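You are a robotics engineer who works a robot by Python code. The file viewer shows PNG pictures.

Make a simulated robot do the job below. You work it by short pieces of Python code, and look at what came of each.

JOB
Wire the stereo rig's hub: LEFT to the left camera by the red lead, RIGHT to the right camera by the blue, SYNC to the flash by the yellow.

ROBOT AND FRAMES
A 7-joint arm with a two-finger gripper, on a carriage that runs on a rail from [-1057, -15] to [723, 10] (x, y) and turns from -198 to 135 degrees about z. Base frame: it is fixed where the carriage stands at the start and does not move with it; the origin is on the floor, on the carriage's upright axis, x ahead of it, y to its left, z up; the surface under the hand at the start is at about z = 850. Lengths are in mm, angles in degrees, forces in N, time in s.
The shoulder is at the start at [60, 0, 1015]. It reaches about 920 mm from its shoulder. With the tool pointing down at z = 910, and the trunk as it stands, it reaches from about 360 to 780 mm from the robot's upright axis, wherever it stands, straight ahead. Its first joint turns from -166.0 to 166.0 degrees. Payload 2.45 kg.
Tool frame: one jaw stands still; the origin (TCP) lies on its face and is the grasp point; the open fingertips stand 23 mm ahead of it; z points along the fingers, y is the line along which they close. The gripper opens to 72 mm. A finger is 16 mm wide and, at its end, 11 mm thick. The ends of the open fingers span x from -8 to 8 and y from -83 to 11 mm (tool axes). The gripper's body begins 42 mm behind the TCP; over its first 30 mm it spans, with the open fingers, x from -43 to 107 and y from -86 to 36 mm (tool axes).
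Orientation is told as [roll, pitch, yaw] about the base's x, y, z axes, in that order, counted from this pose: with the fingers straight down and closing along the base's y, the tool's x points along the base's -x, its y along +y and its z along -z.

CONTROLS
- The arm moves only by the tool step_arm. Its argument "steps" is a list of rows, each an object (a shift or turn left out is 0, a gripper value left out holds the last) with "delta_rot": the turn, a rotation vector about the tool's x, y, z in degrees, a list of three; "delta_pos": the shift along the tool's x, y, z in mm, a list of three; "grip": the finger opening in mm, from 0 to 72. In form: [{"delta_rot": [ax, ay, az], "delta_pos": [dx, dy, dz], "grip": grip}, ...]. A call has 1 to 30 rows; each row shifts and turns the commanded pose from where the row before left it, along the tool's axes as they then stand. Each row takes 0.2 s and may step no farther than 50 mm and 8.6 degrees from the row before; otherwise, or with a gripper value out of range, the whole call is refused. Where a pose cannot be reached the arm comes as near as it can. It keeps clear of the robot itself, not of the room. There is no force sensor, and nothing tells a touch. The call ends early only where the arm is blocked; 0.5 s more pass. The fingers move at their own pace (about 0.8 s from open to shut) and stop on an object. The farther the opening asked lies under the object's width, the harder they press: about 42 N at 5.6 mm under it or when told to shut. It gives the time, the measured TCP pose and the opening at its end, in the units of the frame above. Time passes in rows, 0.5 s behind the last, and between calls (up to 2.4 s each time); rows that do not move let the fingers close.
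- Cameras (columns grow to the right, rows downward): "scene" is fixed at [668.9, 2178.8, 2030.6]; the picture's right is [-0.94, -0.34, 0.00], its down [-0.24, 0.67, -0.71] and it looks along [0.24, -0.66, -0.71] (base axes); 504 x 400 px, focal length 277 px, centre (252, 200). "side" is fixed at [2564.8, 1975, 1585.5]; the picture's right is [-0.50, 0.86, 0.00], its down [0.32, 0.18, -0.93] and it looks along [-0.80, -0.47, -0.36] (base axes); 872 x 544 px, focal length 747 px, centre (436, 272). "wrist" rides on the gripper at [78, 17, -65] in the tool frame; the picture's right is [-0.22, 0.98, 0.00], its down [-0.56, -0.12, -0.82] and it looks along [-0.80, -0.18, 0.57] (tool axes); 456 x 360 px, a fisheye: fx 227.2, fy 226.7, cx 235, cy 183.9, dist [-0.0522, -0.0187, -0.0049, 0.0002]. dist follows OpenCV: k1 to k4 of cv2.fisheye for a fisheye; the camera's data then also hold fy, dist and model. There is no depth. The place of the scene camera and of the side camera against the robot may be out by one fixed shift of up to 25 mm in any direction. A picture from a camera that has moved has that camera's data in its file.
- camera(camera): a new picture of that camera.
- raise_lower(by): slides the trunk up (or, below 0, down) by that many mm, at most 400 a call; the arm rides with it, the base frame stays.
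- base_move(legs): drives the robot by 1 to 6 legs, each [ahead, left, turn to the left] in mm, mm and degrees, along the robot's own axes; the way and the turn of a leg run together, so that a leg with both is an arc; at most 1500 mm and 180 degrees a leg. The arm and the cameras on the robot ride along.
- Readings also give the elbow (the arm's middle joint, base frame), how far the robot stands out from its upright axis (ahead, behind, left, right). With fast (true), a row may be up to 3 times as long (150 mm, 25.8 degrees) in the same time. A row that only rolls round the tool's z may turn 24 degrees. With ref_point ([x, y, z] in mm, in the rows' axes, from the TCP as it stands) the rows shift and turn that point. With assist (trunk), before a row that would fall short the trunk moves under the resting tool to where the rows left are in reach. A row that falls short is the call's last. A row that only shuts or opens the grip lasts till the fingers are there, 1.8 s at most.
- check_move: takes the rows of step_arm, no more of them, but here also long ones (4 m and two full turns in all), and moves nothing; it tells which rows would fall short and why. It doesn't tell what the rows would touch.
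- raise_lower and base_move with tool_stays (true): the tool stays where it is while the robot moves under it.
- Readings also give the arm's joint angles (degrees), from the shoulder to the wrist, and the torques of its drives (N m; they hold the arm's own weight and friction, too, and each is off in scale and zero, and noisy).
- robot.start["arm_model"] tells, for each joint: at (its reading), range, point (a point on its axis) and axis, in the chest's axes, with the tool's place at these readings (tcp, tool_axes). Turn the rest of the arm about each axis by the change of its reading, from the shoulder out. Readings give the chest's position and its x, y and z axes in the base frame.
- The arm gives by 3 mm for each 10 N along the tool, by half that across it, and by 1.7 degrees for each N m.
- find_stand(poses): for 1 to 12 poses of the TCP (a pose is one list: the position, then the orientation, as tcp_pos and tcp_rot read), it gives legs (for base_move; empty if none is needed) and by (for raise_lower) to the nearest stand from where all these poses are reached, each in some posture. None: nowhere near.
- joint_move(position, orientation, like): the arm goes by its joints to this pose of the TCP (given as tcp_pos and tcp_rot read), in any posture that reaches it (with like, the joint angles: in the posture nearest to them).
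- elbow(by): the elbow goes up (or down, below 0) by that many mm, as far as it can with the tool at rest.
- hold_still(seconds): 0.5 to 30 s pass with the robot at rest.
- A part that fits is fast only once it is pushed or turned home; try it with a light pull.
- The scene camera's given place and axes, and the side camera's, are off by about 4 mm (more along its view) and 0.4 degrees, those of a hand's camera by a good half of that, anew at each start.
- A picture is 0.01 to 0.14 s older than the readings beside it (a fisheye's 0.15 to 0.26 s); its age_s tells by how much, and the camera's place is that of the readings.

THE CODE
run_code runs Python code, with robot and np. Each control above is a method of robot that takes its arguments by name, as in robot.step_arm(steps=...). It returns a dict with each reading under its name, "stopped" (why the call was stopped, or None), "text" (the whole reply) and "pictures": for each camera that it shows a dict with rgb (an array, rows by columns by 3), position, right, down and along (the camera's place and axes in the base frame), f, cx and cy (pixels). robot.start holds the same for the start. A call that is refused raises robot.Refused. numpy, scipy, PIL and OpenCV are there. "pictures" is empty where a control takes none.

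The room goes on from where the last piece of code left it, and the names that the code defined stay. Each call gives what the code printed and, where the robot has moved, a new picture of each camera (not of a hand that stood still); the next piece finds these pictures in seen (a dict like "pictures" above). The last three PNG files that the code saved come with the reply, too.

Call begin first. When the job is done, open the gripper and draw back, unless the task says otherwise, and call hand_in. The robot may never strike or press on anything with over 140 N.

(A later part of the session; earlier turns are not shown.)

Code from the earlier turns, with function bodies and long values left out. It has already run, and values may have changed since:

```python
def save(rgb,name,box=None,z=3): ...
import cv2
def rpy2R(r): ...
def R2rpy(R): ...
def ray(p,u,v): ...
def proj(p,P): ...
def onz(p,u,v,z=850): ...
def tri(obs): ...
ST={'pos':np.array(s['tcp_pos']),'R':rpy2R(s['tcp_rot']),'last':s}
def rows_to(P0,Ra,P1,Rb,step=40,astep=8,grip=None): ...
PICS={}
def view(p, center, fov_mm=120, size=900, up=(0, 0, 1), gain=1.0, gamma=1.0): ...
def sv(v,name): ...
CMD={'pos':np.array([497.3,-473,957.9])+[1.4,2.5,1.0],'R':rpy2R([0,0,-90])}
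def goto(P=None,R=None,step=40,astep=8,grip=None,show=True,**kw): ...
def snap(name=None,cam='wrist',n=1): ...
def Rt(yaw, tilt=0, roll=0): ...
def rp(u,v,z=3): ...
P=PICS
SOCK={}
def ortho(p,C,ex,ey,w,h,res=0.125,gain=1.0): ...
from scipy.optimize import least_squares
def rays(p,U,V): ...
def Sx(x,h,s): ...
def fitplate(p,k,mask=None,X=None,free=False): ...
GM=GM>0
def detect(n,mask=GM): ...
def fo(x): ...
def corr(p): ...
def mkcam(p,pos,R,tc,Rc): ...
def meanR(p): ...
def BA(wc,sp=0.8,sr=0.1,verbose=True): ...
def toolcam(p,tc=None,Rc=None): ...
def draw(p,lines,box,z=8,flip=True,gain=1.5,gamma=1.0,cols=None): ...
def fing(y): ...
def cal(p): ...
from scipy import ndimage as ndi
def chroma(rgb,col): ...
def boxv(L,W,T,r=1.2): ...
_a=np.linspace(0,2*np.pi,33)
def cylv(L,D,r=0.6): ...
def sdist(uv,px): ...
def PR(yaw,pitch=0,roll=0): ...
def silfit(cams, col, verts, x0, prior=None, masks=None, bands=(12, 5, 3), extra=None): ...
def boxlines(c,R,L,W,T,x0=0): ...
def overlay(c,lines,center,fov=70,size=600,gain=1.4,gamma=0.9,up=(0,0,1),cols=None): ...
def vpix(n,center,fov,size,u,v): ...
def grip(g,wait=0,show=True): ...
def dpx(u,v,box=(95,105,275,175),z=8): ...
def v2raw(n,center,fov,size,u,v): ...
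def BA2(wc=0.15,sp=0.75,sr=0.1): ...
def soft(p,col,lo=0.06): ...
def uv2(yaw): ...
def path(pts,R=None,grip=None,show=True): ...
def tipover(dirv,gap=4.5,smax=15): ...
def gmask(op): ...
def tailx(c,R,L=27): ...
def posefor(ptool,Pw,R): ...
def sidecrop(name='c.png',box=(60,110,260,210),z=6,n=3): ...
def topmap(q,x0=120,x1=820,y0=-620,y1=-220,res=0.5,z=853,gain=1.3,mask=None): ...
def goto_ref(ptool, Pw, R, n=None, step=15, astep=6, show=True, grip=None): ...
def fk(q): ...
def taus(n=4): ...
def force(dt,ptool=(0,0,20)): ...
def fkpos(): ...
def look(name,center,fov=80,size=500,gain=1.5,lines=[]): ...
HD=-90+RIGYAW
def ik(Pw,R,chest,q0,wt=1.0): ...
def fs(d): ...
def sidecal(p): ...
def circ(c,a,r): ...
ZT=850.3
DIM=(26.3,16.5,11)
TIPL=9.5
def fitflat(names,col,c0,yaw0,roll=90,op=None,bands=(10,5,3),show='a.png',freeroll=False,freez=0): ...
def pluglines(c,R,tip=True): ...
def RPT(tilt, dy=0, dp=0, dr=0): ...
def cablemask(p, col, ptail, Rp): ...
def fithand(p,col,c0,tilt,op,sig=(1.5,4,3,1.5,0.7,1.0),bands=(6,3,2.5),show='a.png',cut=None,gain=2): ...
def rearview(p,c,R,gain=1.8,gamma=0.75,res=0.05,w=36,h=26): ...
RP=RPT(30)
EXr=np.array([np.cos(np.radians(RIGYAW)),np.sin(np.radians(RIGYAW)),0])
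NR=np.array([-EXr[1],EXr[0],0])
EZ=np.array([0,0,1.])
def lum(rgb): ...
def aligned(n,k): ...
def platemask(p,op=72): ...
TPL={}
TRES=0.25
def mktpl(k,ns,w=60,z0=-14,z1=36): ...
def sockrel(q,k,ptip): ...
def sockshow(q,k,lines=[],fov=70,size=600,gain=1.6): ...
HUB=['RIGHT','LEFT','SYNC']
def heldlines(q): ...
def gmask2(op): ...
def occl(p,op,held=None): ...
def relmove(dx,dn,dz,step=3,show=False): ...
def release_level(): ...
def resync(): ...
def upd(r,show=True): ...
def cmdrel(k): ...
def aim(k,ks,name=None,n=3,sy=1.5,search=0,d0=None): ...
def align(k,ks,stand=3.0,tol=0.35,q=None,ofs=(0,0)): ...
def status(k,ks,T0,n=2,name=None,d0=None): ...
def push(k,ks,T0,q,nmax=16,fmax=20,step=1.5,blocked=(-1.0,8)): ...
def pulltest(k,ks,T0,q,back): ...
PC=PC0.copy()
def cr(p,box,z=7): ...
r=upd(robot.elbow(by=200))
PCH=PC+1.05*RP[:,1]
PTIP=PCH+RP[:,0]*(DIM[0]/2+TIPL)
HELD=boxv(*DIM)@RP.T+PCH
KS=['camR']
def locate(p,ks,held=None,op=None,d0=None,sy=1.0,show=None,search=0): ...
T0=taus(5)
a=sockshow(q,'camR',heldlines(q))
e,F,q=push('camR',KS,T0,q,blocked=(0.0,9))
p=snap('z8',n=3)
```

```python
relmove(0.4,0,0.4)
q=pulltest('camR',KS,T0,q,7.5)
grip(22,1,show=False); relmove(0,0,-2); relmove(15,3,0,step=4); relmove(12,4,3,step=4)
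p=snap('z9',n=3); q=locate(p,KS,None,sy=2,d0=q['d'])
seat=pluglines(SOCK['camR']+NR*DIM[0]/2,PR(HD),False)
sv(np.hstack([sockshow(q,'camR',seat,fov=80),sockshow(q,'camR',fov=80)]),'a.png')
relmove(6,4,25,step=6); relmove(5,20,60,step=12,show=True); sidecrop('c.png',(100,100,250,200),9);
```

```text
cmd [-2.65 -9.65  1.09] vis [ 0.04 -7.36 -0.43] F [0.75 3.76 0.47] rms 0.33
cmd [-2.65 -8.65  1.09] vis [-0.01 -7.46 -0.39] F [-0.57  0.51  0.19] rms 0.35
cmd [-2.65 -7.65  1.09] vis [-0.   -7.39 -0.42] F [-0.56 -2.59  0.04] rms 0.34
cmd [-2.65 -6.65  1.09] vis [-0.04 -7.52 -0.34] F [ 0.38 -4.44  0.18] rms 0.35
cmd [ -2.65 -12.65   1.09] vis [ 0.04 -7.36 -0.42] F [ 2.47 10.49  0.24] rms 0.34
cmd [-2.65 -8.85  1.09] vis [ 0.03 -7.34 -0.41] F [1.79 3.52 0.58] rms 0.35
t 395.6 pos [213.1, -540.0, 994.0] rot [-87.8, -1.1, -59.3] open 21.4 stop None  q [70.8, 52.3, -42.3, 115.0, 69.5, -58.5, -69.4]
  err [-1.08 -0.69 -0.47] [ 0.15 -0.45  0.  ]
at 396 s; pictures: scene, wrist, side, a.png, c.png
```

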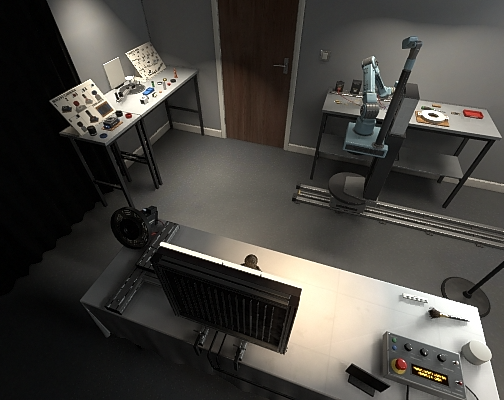

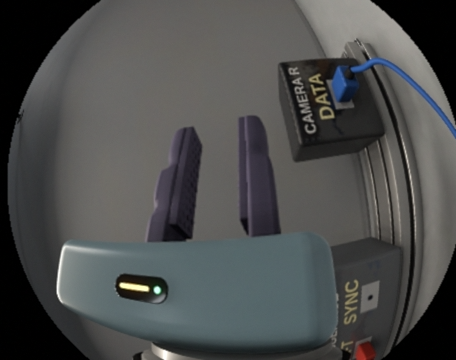

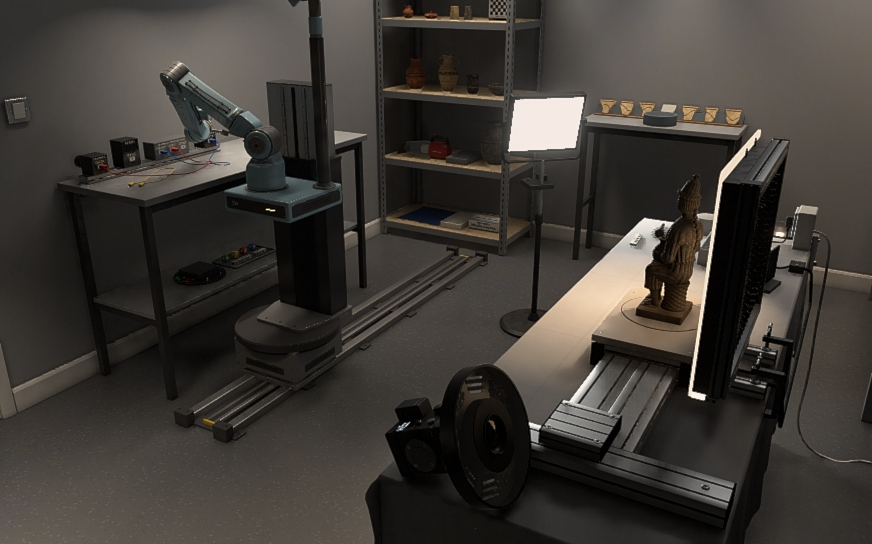

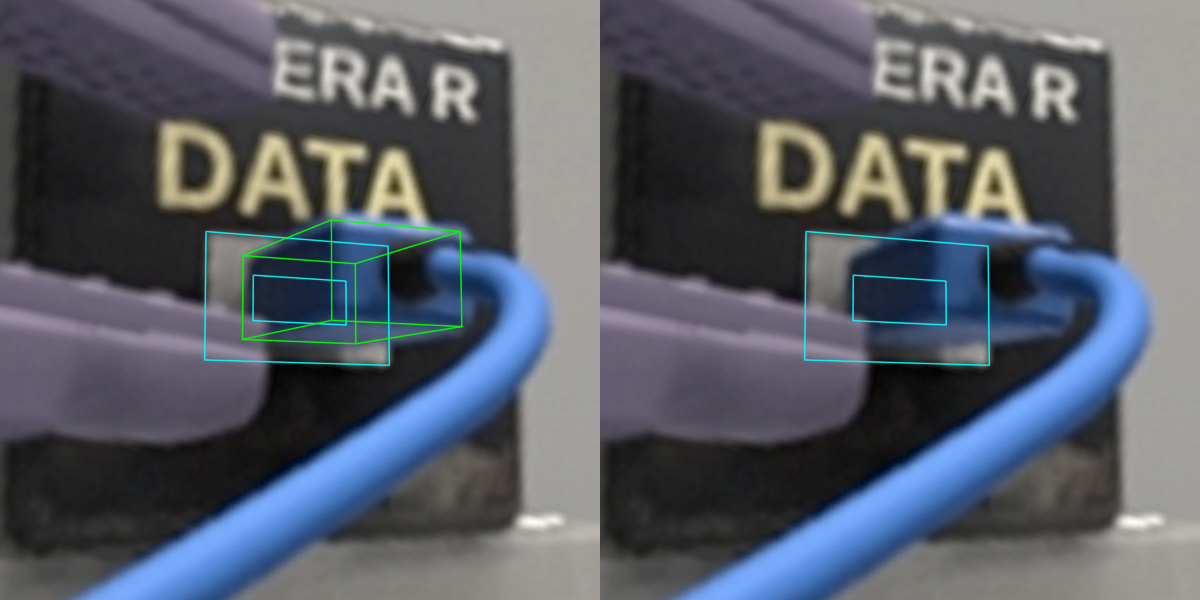

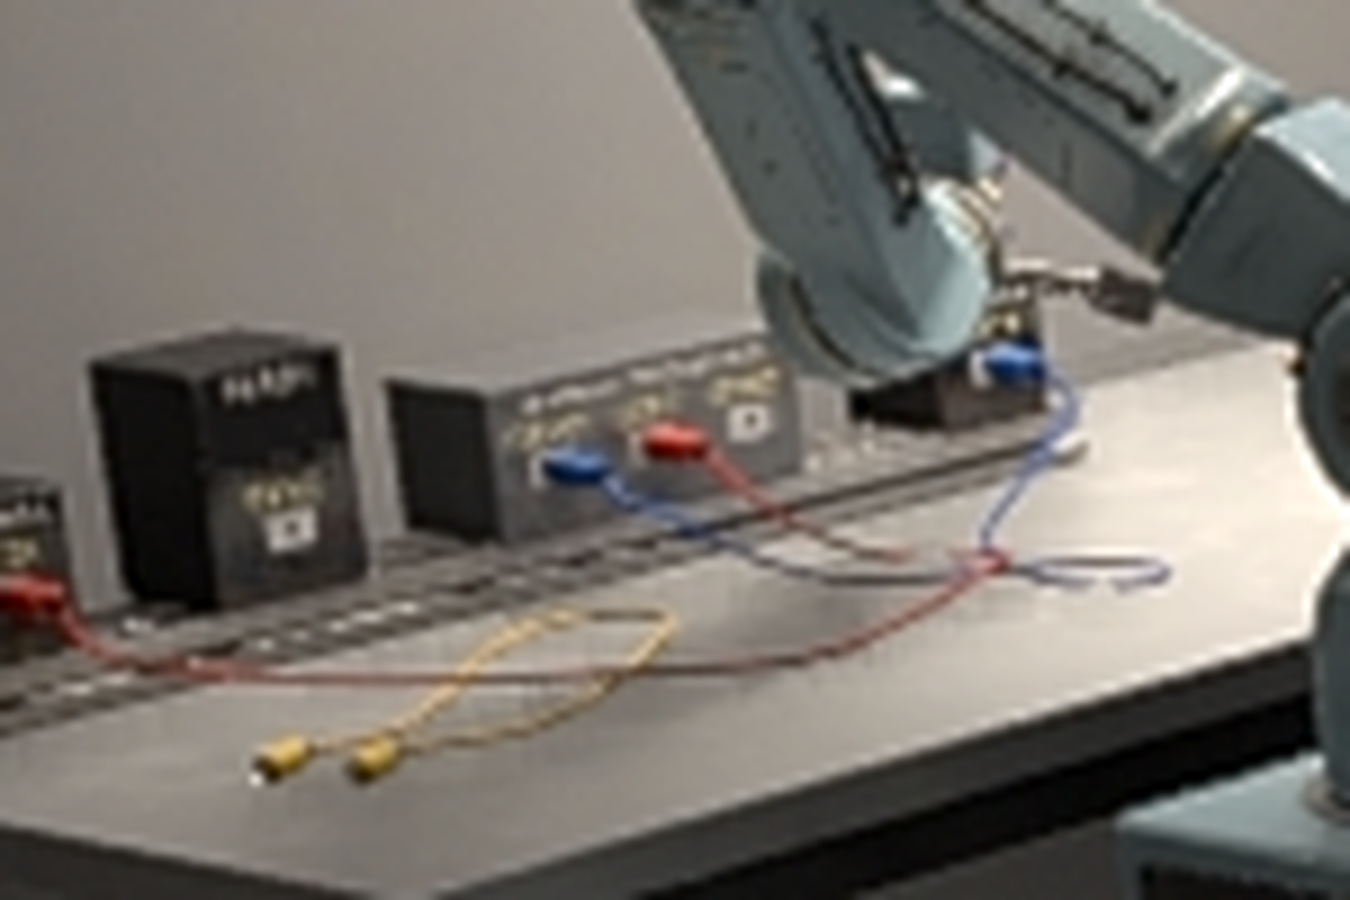

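```python
relmove(10,30,40,step=15,show=False)
goto_ref([0,0,0],[330,-450,1070],Rt(-88,0),step=15,astep=5,grip=72)
goto([400,-430,1090],Rt(-90,-15))
p=snap('m1',n=3); a=topmap(cal(p),120,520,-620,-300,res=0.5)
goto([640,-430,1090],Rt(-90,-15))
p=snap('m2',n=3); b=topmap(cal(p),420,820,-620,-300,res=0.5)
sv(np.hstack([b,a]),'b.png')
```

```text
t 402.8 pos [329.9, -452.1, 1070.1] rot [0.5, 0.1, -88.1] open 71.7 stop None  q [67.0, 29.8, -55.7, 100.1, 5.6, 76.7, -65.1]
  err [-0.1 -2.1  0.1] [ 0.12 -0.5  -0.1 ]
t 403.7 pos [399.9, -430.1, 1089.6] rot [0.2, 14.8, -90.0] open 71.7 stop None  q [59.0, 30.1, -55.7, 96.7, -10.3, 96.4, -59.0]
  err [-0.1 -0.1 -0.4] [-0.2  -0.19 -0.05]
t 405.3 pos [639.4, -430.3, 1091.8] rot [0.2, 14.9, -90.0] open 71.7 stop None  q [34.8, 33.4, -53.9, 90.7, -4.9, 103.1, -36.1]
  err [-0.6 -0.3  1.8] [-0.1  -0.19 -0.05]
at 405 s; pictures: scene, wrist, side, b.png
```

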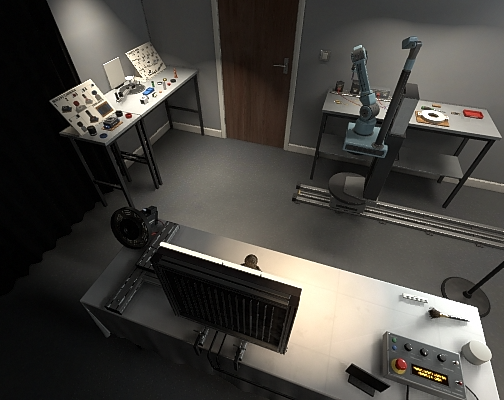

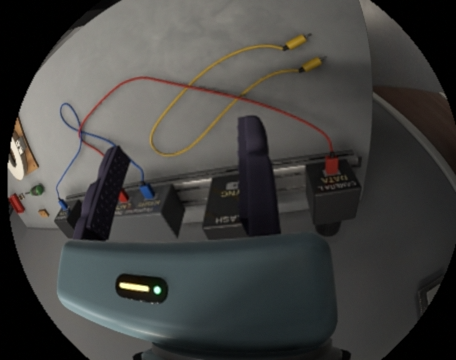

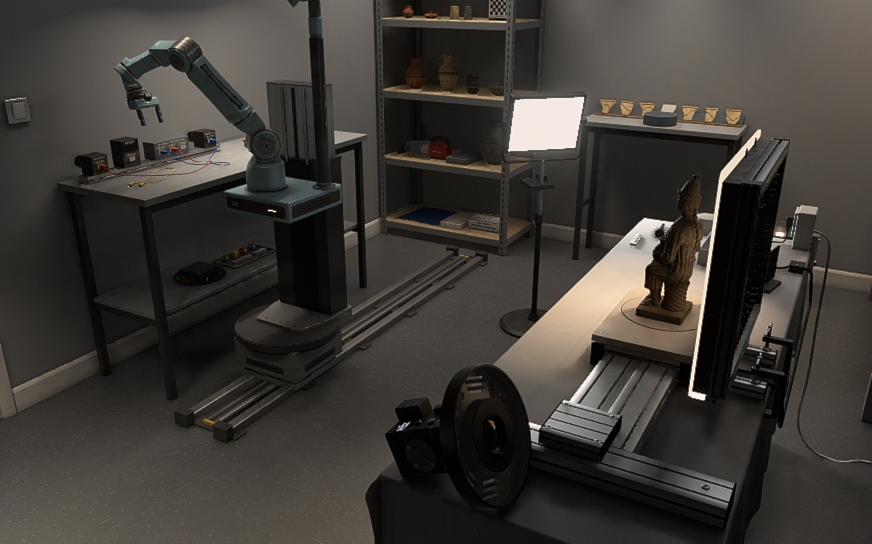

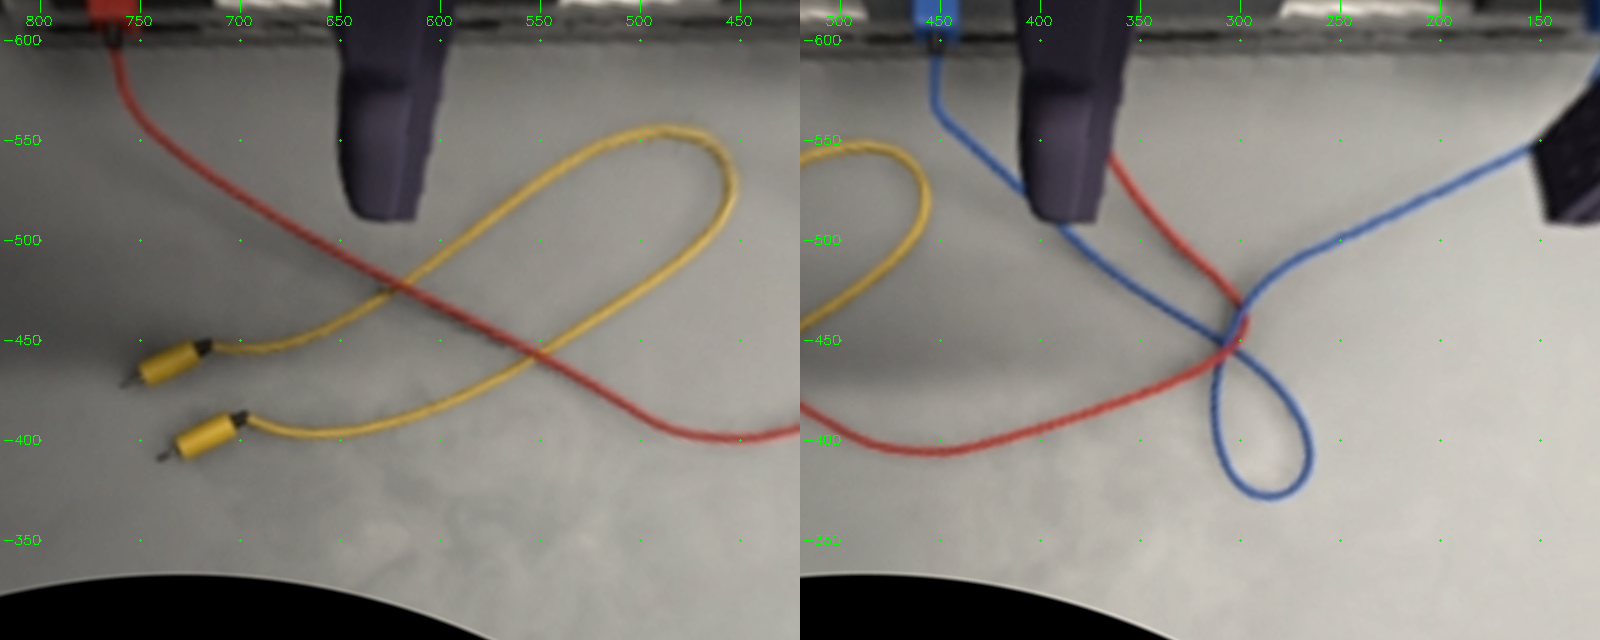

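```python
goto([700,-400,1000],Rt(-40,0),show=False)
goto([725,-385,905],Rt(26,0),grip=45)
snap('j0',n=3)
def fitjack(names,c0,yaw0,L=26,D=13,free=False,masks=None,show='a.png',bands=(10,5,3)):
    cams=[cal(n) for n in names]
    def pose(x,i): return np.array([x[0],x[1],ZT+x[4]/2])+x[5+3*i:8+3*i],PR(x[2])
    vf=lambda x,i: cylv(x[3],x[4])@pose(x,i)[1].T+pose(x,i)[0]
    s_=3 if free else 0.02; sp=1.0 if len(names)>1 else 0.02
    x,rms,sd=silfit(cams,'yellow',vf,[c0[0],c0[1],yaw0,L,D]+[0]*3*len(cams),prior=lambda x:np.concatenate([[(x[3]-L)/s_,(x[4]-D)/s_],x[5:]/sp]),masks=masks or [gmask(ST['last']['opening'])]*len(cams),bands=bands,extra=lambda x,i:[(cylv(9,7)+[-x[3]/2-4.5,0,0])@pose(x,i)[1].T+pose(x,i)[0]])
    print('jack',x,'rms %.3f'%rms)
    if show: sv(np.hstack([overlay(cm,jacklines(*pose(x,i),x[3],x[4]),pose(x,i)[0],size=500) for i,cm in enumerate(cams)]),show)
    return np.array([x[0],x[1],ZT+x[4]/2]),x[2],x
PINL=14.
def jacklines(c,R,L,D):
    cc=lambda a,r:[c+R@[a,r*np.cos(t),r*np.sin(t)] for t in _a]
    return [cc(-L/2,D/2),cc(L/2,D/2),cc(L/2,1.75),cc(L/2+PINL,1.75),[c+R@[L/2,0,0],c+R@[L/2+PINL,0,0]]]
c,yaw,x=fitjack(['j0','w5','w6','g72'],[718,-401],26,free=True,masks=[gmask(45),GM,GM,GM],bands=(12,8,4,3))
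q=cal('w5'); fx,fy=uv2(yaw); sv(ortho(q,c+x[8:11],fx,-np.cross(np.cross(fx,q['position']-c),fx)*0+np.cross(fx,q['position']-c)/np.linalg.norm(np.cross(fx,q['position']-c)),70,30,res=0.05,gain=1.6),'b.png')
```

```text
t 409.6 pos [726.4, -386.9, 906.7] rot [0.1, -0.2, 25.8] open 44.8 stop None  q [41.8, 35.1, -18.9, 111.9, 8.1, 41.9, -110.0]
  err [ 1.4 -1.9  1.7] [ 0.18 -0.14 -0.2 ]
jack [ 712.94 -399.27   26.84   27.01   12.51    1.41    0.4     2.41   -0.29   -0.77   -1.09   -2.19   -0.12    1.33    0.33    0.29    1.15] rms 0.141
at 410 s; pictures: scene, wrist, side, a.png, b.png
```

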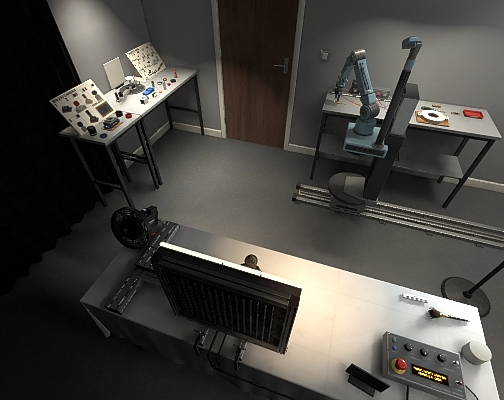

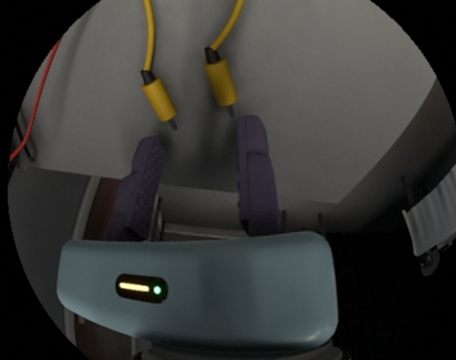

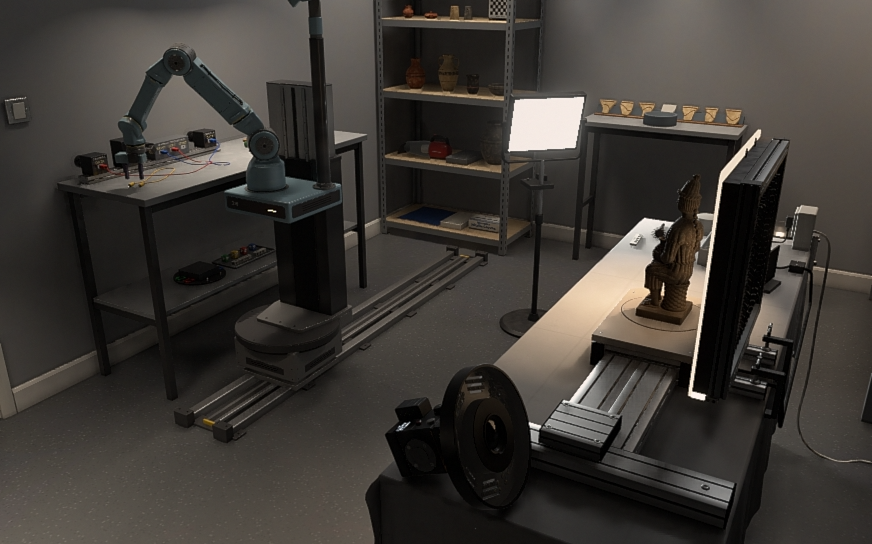

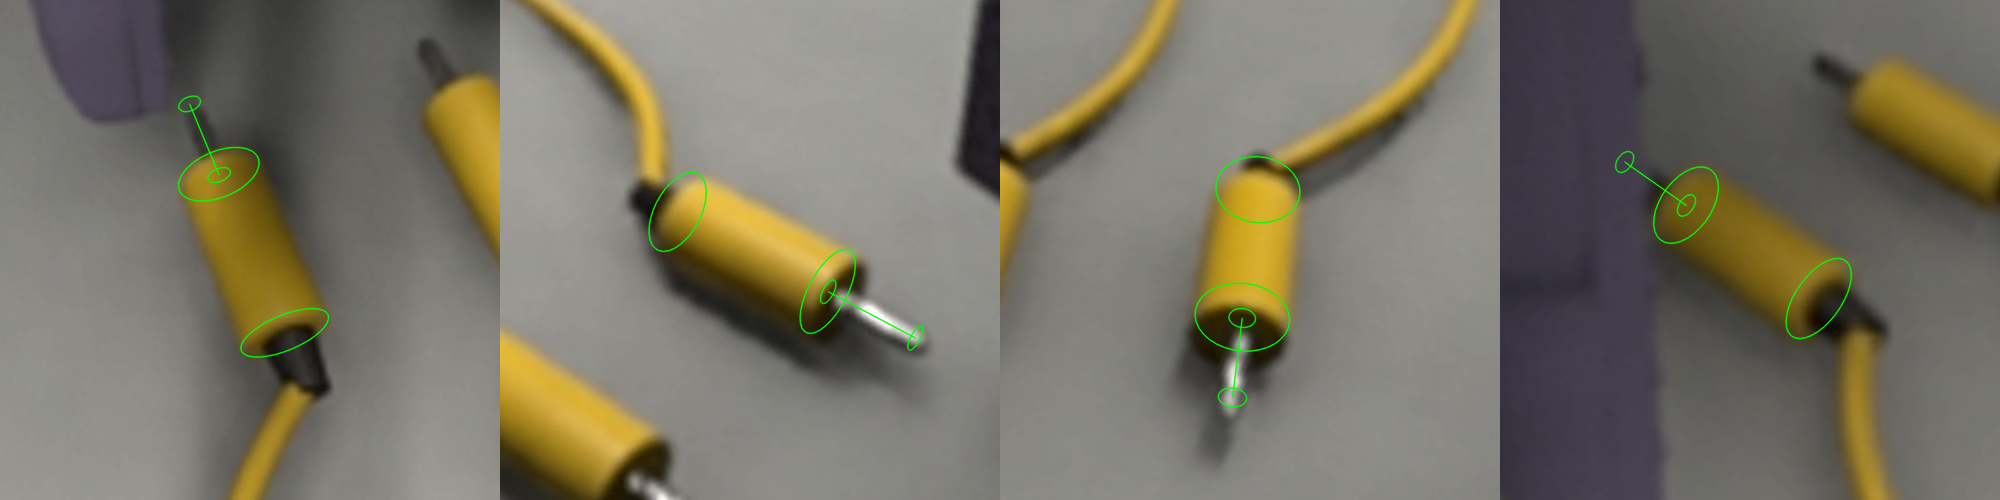

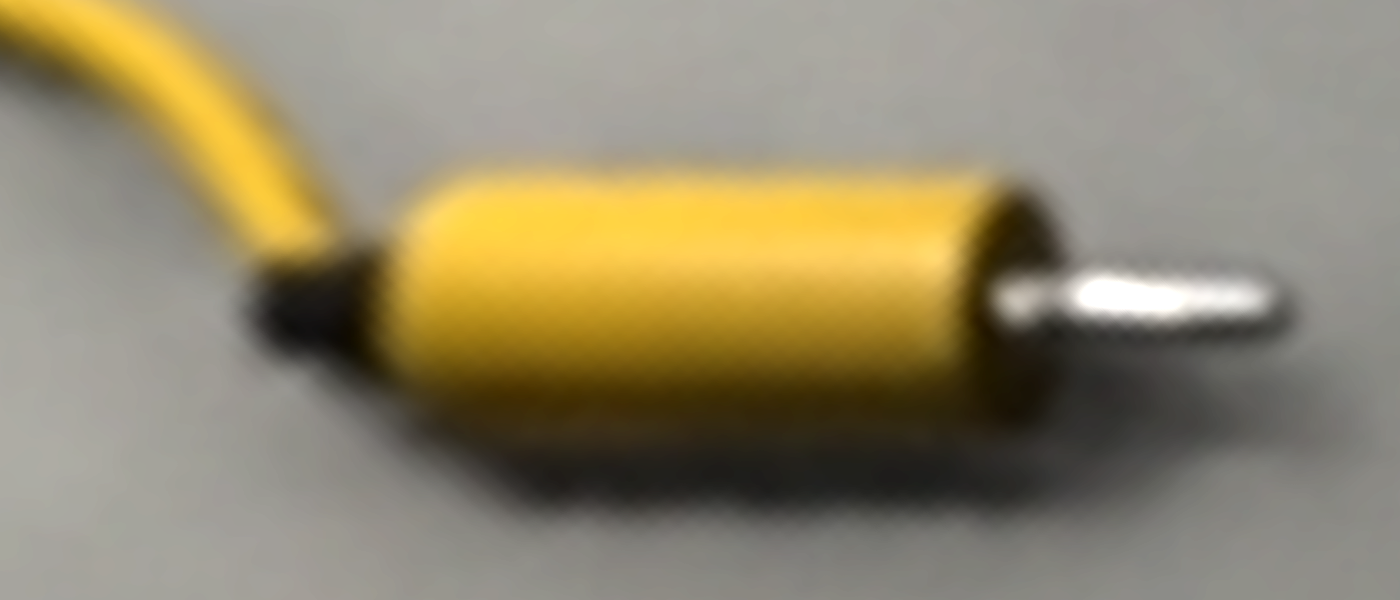

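```python
p=snap('k0',n=3)
save(np.clip(255*(p['rgb']/255.*1.3)**0.85,0,255).astype(np.uint8),'a.png',(0,0,456,360),2)
sidecrop('c.png')
print(ST['last']['joint angles'])
```

```text
[41.8, 35.1, -18.9, 111.9, 8.1, 41.9, -110.0]
at 410 s; pictures: a.png, c.png
```

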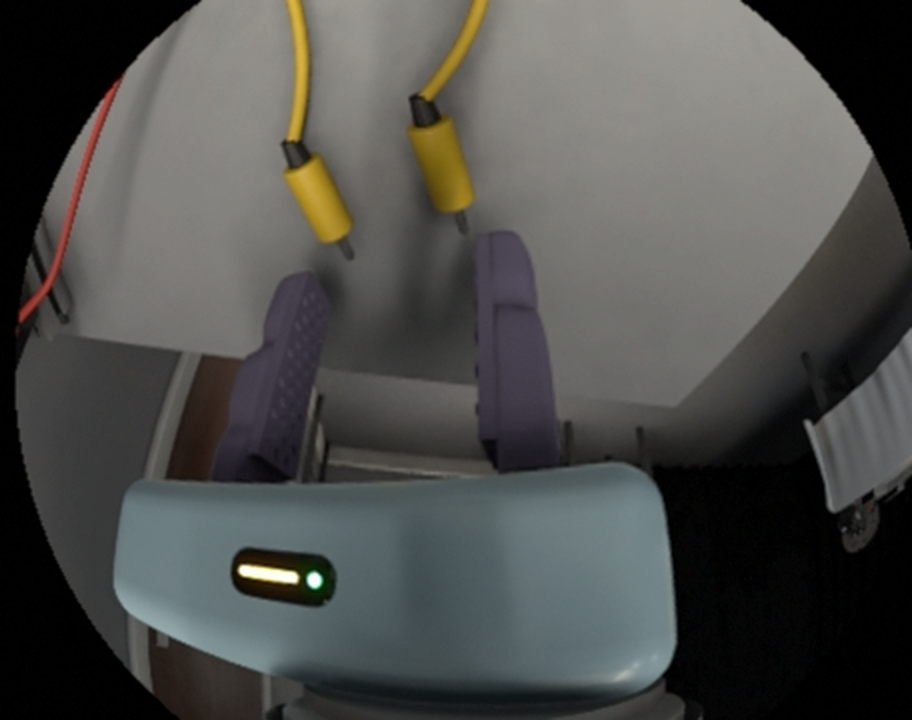

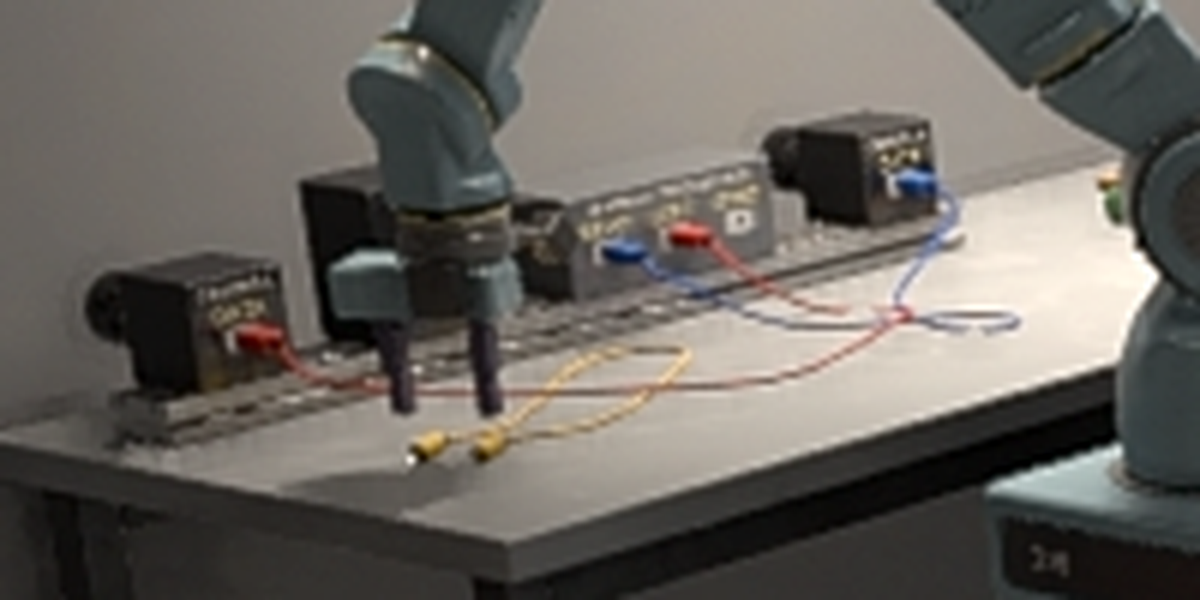

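```python
print(c,yaw)
TILT=10
def jpose(c,yaw,tilt,back=2.0,gap=1.0,clear=1.7,up=0,D=12.8):
    R=Rt(yaw,tilt); h=np.array([np.cos(np.radians(yaw)),np.sin(np.radians(yaw)),0]); l=np.array([-h[1],h[0],0])
    t=np.radians(tilt); zt=ZT+clear+23*np.cos(t)+8*np.sin(t)
    s=(zt-c[2])/np.cos(t)   # tool z where finger centre line meets the jack axis
    G=c-h*back+l*(D/2+gap)
    return G-R@np.array([0,0,s])+[0,0,up],R,s
Pg,Rg,s=jpose(c,yaw,TILT,up=18,gap=3); print(Pg,s)
goto(Pg,Rg,step=15,grip=26)
snap('k1',n=3)
c1,yaw1,x=fitjack(['k1'],c[:2],yaw,L=28,D=12.8,free=True)
print(c1,yaw1)
```

```text
[ 712.94 -399.27  856.55] 26.837683093419194
[ 703.84 -393.34  894.04] 19.78535244028858
t 410.6 pos [704.3, -396.3, 895.1] rot [0.0, -10.2, 26.8] open 25.6 stop None  q [56.0, 35.1, -8.8, 113.2, 16.6, 40.8, -123.7]
  err [ 0.46 -2.96  1.06] [ 0.09 -0.18 -0.04]
jack [ 713.26 -400.28   26.76   27.87   12.87   -0.      0.     -0.  ] rms 0.043
[ 713.26 -400.28  856.73] 26.76413840208326
at 411 s; pictures: scene, wrist, side, a.png
```

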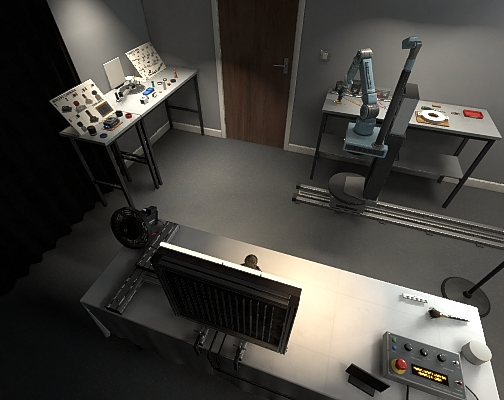

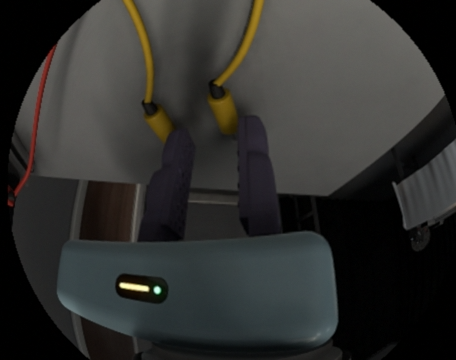

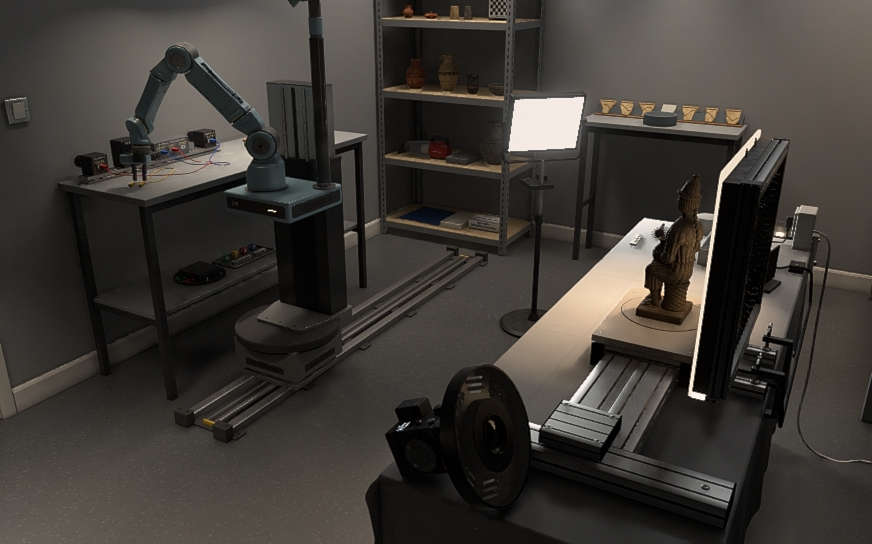

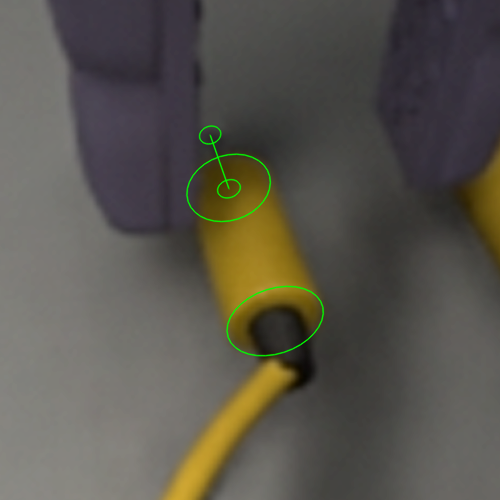

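```python
def jtool(name,c):
    q=cal(name); return q['tR'].T@(c-q['tp'])
print('in tool',jtool('k1',c1))
q=cal('k1'); off=CMD['pos']-q['tp']; off[2]=0; print(off)
Pg,Rg,s=jpose(c1,yaw1,TILT,up=6,gap=2.0); goto(Pg+off,Rg,step=6)
snap('k2',n=3)
c2,yaw2,x=fitjack(['k2'],c1[:2],yaw1,L=27.9,D=12.85,free=False)
print(c2,yaw2,'in tool',jtool('k2',c2))
```

```text
in tool [ 1.1  -8.   39.29]
[-0.54  2.43  0.  ]
t 411.7 pos [704.5, -395.7, 883.3] rot [0.0, -10.2, 26.8] open 25.6 stop None  q [56.4, 36.4, -8.0, 113.6, 17.9, 38.8, -123.9]
  err [ 0.39 -2.92  1.26] [ 0.09 -0.18  0.04]
jack [ 713.11 -398.87   26.75   27.9    12.84   -0.      0.     -0.  ] rms 0.068
[ 713.11 -398.87  856.72] 26.75093201602045 in tool [-0.33 -7.39 26.65]
at 412 s; pictures: scene, wrist, side, a.png
```

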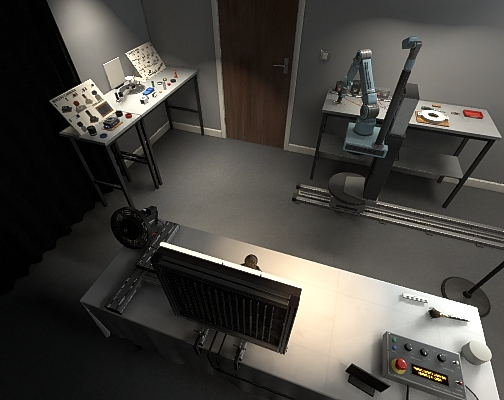

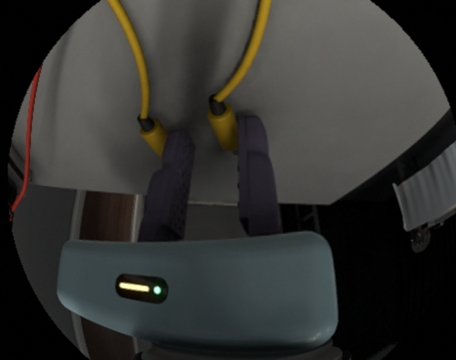

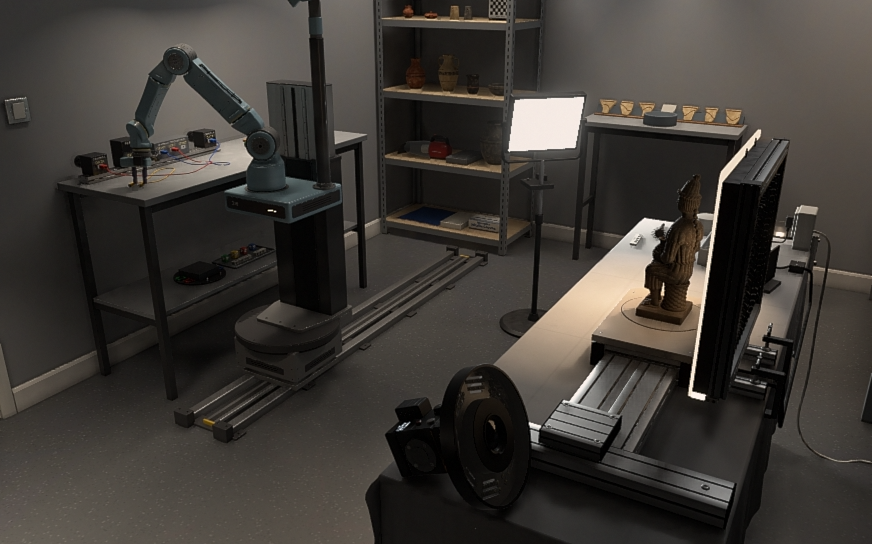

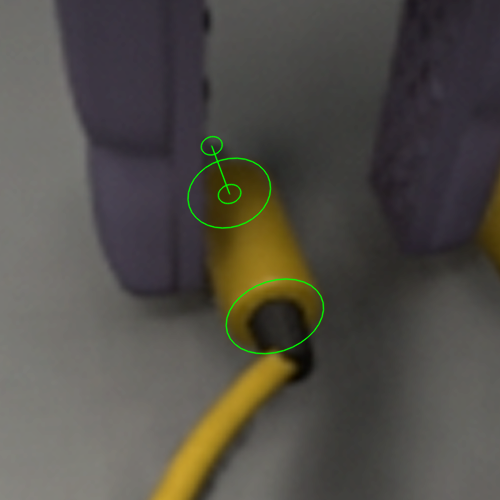

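```python
T0=taus(3)
goto(CMD['pos']+[0,0,-6.3]+CMD['R'][:,1]*0.2,step=3)
print('F',force(taus(3)-T0))
snap('k3',n=3)
c3,yaw3,x=fitjack(['k3'],c2[:2],yaw2,L=27.9,D=12.85,free=False,show='b.png')
print(c3,yaw3,'in tool',jtool('k3',c3))
grip(16,1); grip(0,2)
snap('k4',n=3)
c4,yaw4,x=fitjack(['k4'],c3[:2],yaw3,L=27.9,D=12.85,free=False)
print(c4,yaw4,'in tool',jtool('k4',c4)); print('F',force(taus(3)-T0))
```

```text
t 413.4 pos [706.1, -395.6, 876.0] rot [0.0, -10.2, 26.8] open 25.6 stop None  q [56.7, 37.3, -7.5, 113.7, 18.6, 37.7, -124.1]
  err [ 2.08 -3.    0.26] [ 0.09 -0.18  0.04]
F [ 0.3  -0.41 -0.67]
jack [ 713.98 -399.75   26.63   27.9    12.85   -0.      0.     -0.  ] rms 0.077
[ 713.98 -399.75  856.72] 26.627347015041913 in tool [-1.5  -8.19 19.85]
t 415.1 pos [706.0, -395.6, 876.3] rot [0.0, -10.2, 26.8] open 15.9 stop None  q [56.7, 37.2, -7.5, 113.7, 18.6, 37.7, -124.1]
t 416.3 pos [706.0, -395.6, 876.3] rot [0.0, -10.2, 26.8] open 11.5 stop None  q [56.7, 37.2, -7.5, 113.7, 18.6, 37.7, -124.1]
jack [ 712.18 -395.95   -5.25   27.9    12.85    0.     -0.     -0.  ] rms 0.439
[ 712.18 -395.95  856.73] -5.248031685419552 in tool [-1.6  -3.98 19.87]
F [-0.2  -0.29 -0.12]
at 417 s; pictures: scene, wrist, side, b.png, a.png
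```

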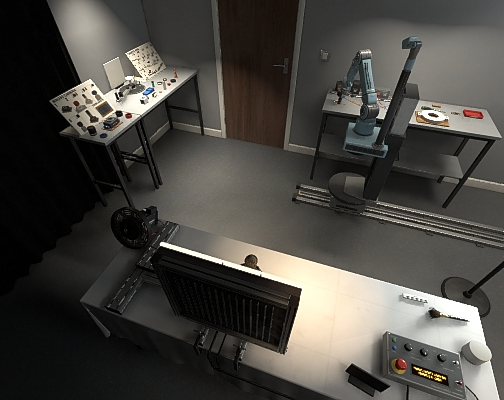

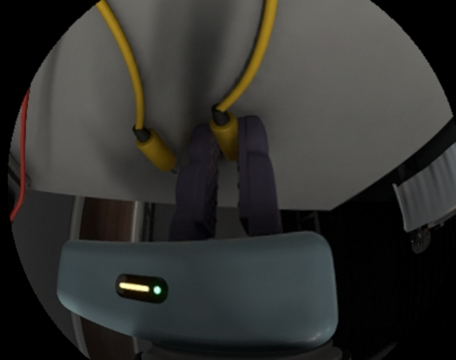

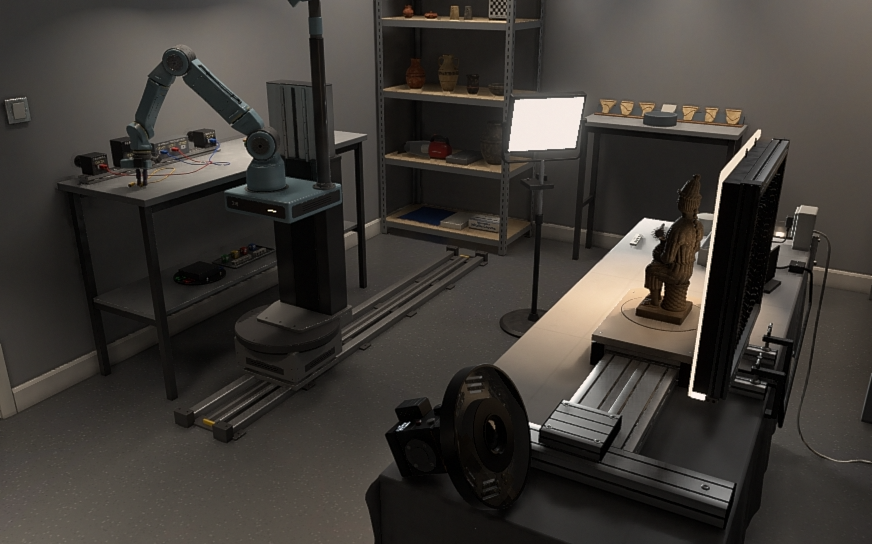

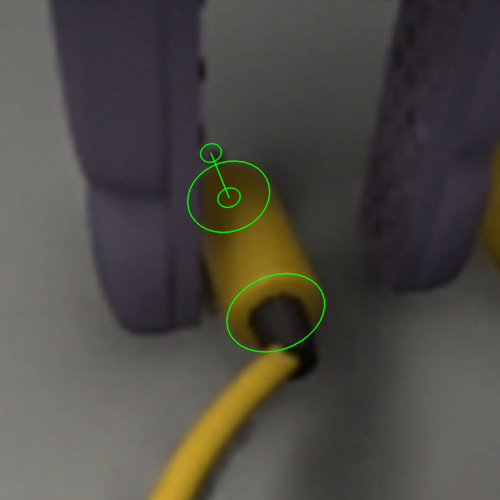

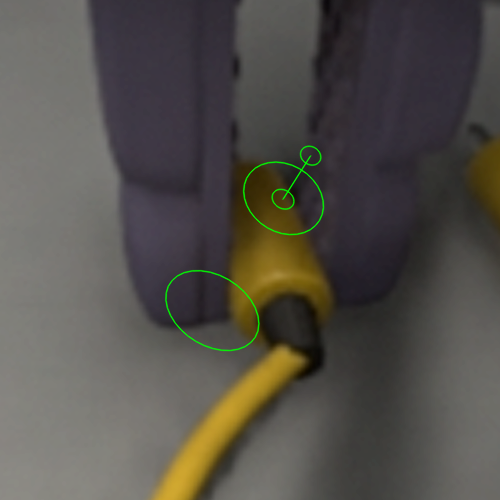

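```python
def fmask():
    m=np.zeros((360,456),np.uint8); q=toolcam(P['g0'])
    V=np.array([[x,y,z] for x in(-8.5,8.5) for y in(0,15) for z in(-40,-20,0,10,23.5)])
    cv2.fillConvexPoly(m,cv2.convexHull(np.round(proj(q,V)).astype(np.int32)),1); m[236:,:]=1
    return ndi.binary_dilation(m>0,iterations=1)
FM=fmask()
JL,JD=27.9,12.85
def jaxes(tilt,dy=0,dp=0): return Rt(0,tilt).T@PR(dy,dp,0)
def heldjack(name,c0,tilt,sig=(2,0.5,0.5,2,2),show='a.png',bands=(4,3,3)):
    q=toolcam(PICS[name]); A=jaxes(tilt)
    def pose(x): return c0+A@x[:3],jaxes(tilt,x[3],x[4])
    vf=lambda x,i: cylv(JL,JD)@pose(x)[1].T+pose(x)[0]
    x,rms,sd=silfit([q],'yellow',vf,np.zeros(5),prior=lambda x:x/np.array(sig),masks=[FM],bands=bands,extra=lambda x,i:[(cylv(9,7)+[-JL/2-4.5,0,0])@pose(x)[1].T+pose(x)[0]])
    c_,R_=pose(x); print('held',x,'sd',sd,'rms %.3f'%rms,'c',c_,'tip',c_+R_[:,0]*(JL/2+PINL))
    if show: sv(overlay(q,jacklines(c_,R_,JL,JD),c_,60,700,up=A[:,2],gain=1.8),show)
    return c_,R_
c0=np.array([-1.5,-6.2,19.85])
cj,Rj=heldjack('k4',c0,10,show='b.png')
goto(CMD['pos']+[0,0,40],step=10)
snap('k5',n=3)
cj,Rj=heldjack('k5',c0,10)
```

```text
held [ 0.75  0.49 -0.53  0.22  0.6 ] sd [0.95 0.3  0.79 0.63 1.27] rms 0.066 c [-2.14 -5.71 20.5 ] tip [-29.62  -5.61  25.64]
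t 418.5 pos [704.4, -395.6, 915.6] rot [0.0, -10.2, 26.8] open 11.5 stop None  q [55.4, 32.8, -9.3, 112.8, 14.1, 43.7, -122.5]
  err [ 0.38 -3.   -0.14] [ 0.09 -0.18  0.04]
held [-0.21  0.72 -0.23  0.78  2.06] sd [0.69 0.22 0.57 0.69 1.25] rms 0.095 c [-1.25 -5.48 20.04] tip [-28.59  -5.1   25.88]
at 418 s; pictures: scene, wrist, side, b.png, a.png
```

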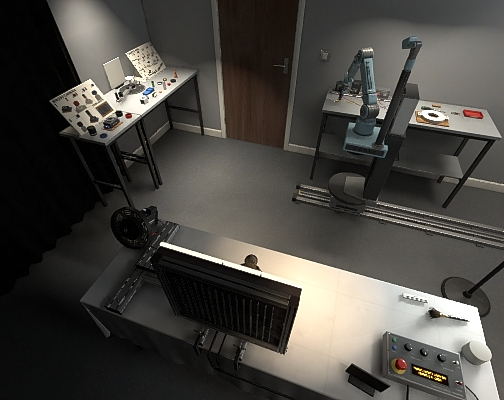

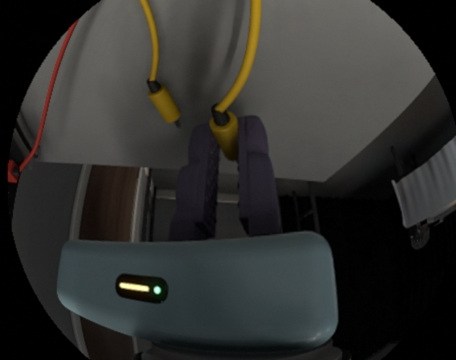

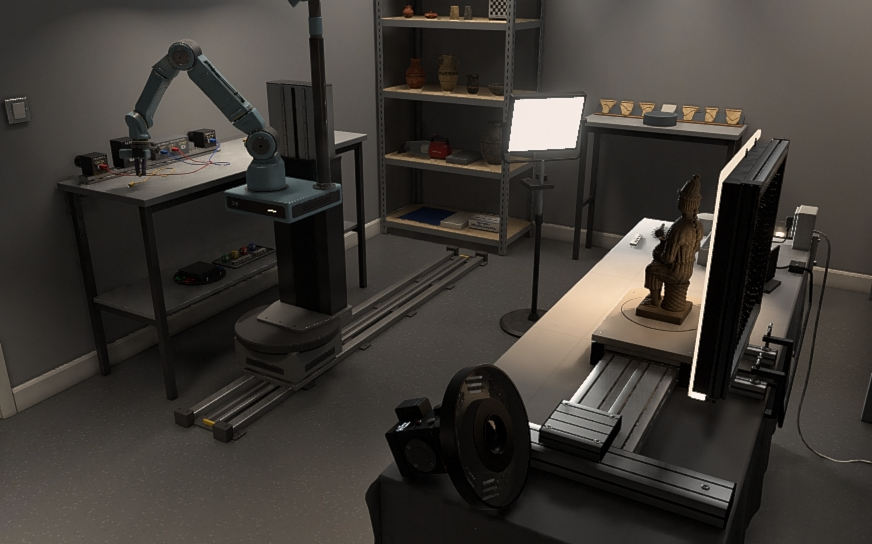

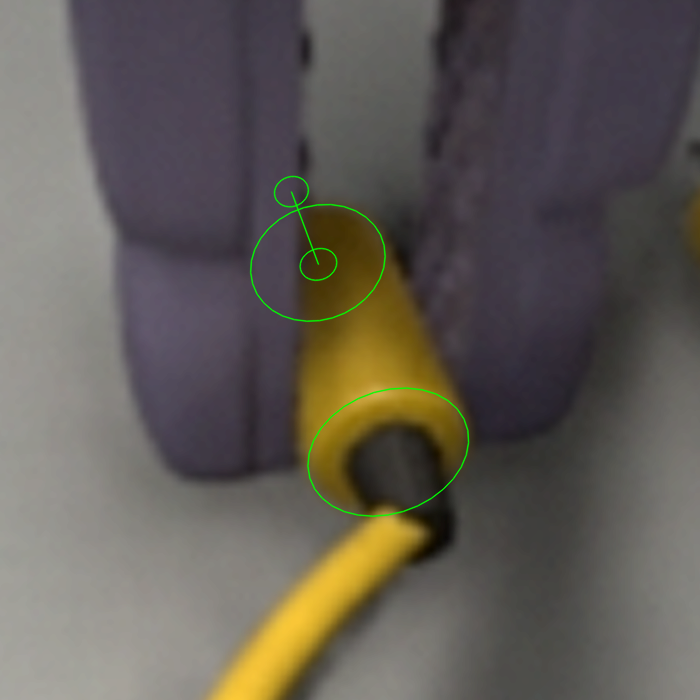

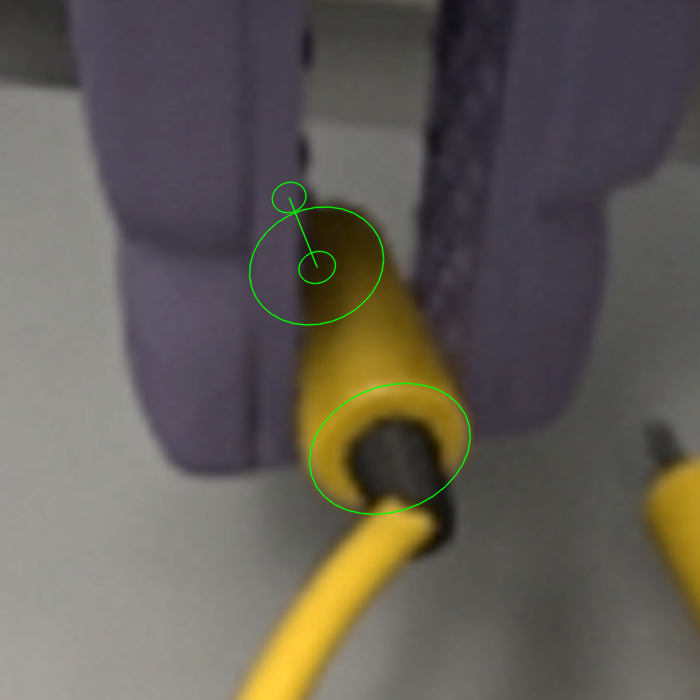

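```python
cj=np.array([-1.7,-5.7,20.1]); Rj=jaxes(10,0.2,0.7)
def setjack(cj,Rj):
    global PTIP,HELD,CJ,RJ
    CJ,RJ=cj.copy(),Rj.copy()
    PTIP=cj+Rj[:,0]*(JL/2+PINL)
    HELD=np.concatenate([cylv(JL+2,JD+1),cylv(PINL,4.5)+[JL/2+PINL/2,0,0],cylv(12,8)+[-JL/2-6,0,0]])@Rj.T+cj
setjack(cj,Rj); print(PTIP)
T0=taus(2)
goto([690,-395,955],Rt(15,10),step=15,show=False)
goto([600,-400,975],Rt(-35,10),step=15,astep=6)
sidecrop('c.png')
p=snap('k6'); save(np.clip(255*(p['rgb']/255.*1.3)**0.85,0,255).astype(np.uint8),'a.png',(0,0,456,260),2)
```

```text
[-29.16  -5.6   25.29]
t 422.3 pos [599.1, -402.5, 974.6] rot [0.6, -10.0, -35.1] open 11.5 stop None  q [48.3, 23.0, -31.7, 121.7, 22.8, 41.8, -80.4]
  err [-0.9 -2.5 -0.4] [ 0.48 -0.34  0.  ]
at 422 s; pictures: scene, wrist, side, c.png, a.png
```

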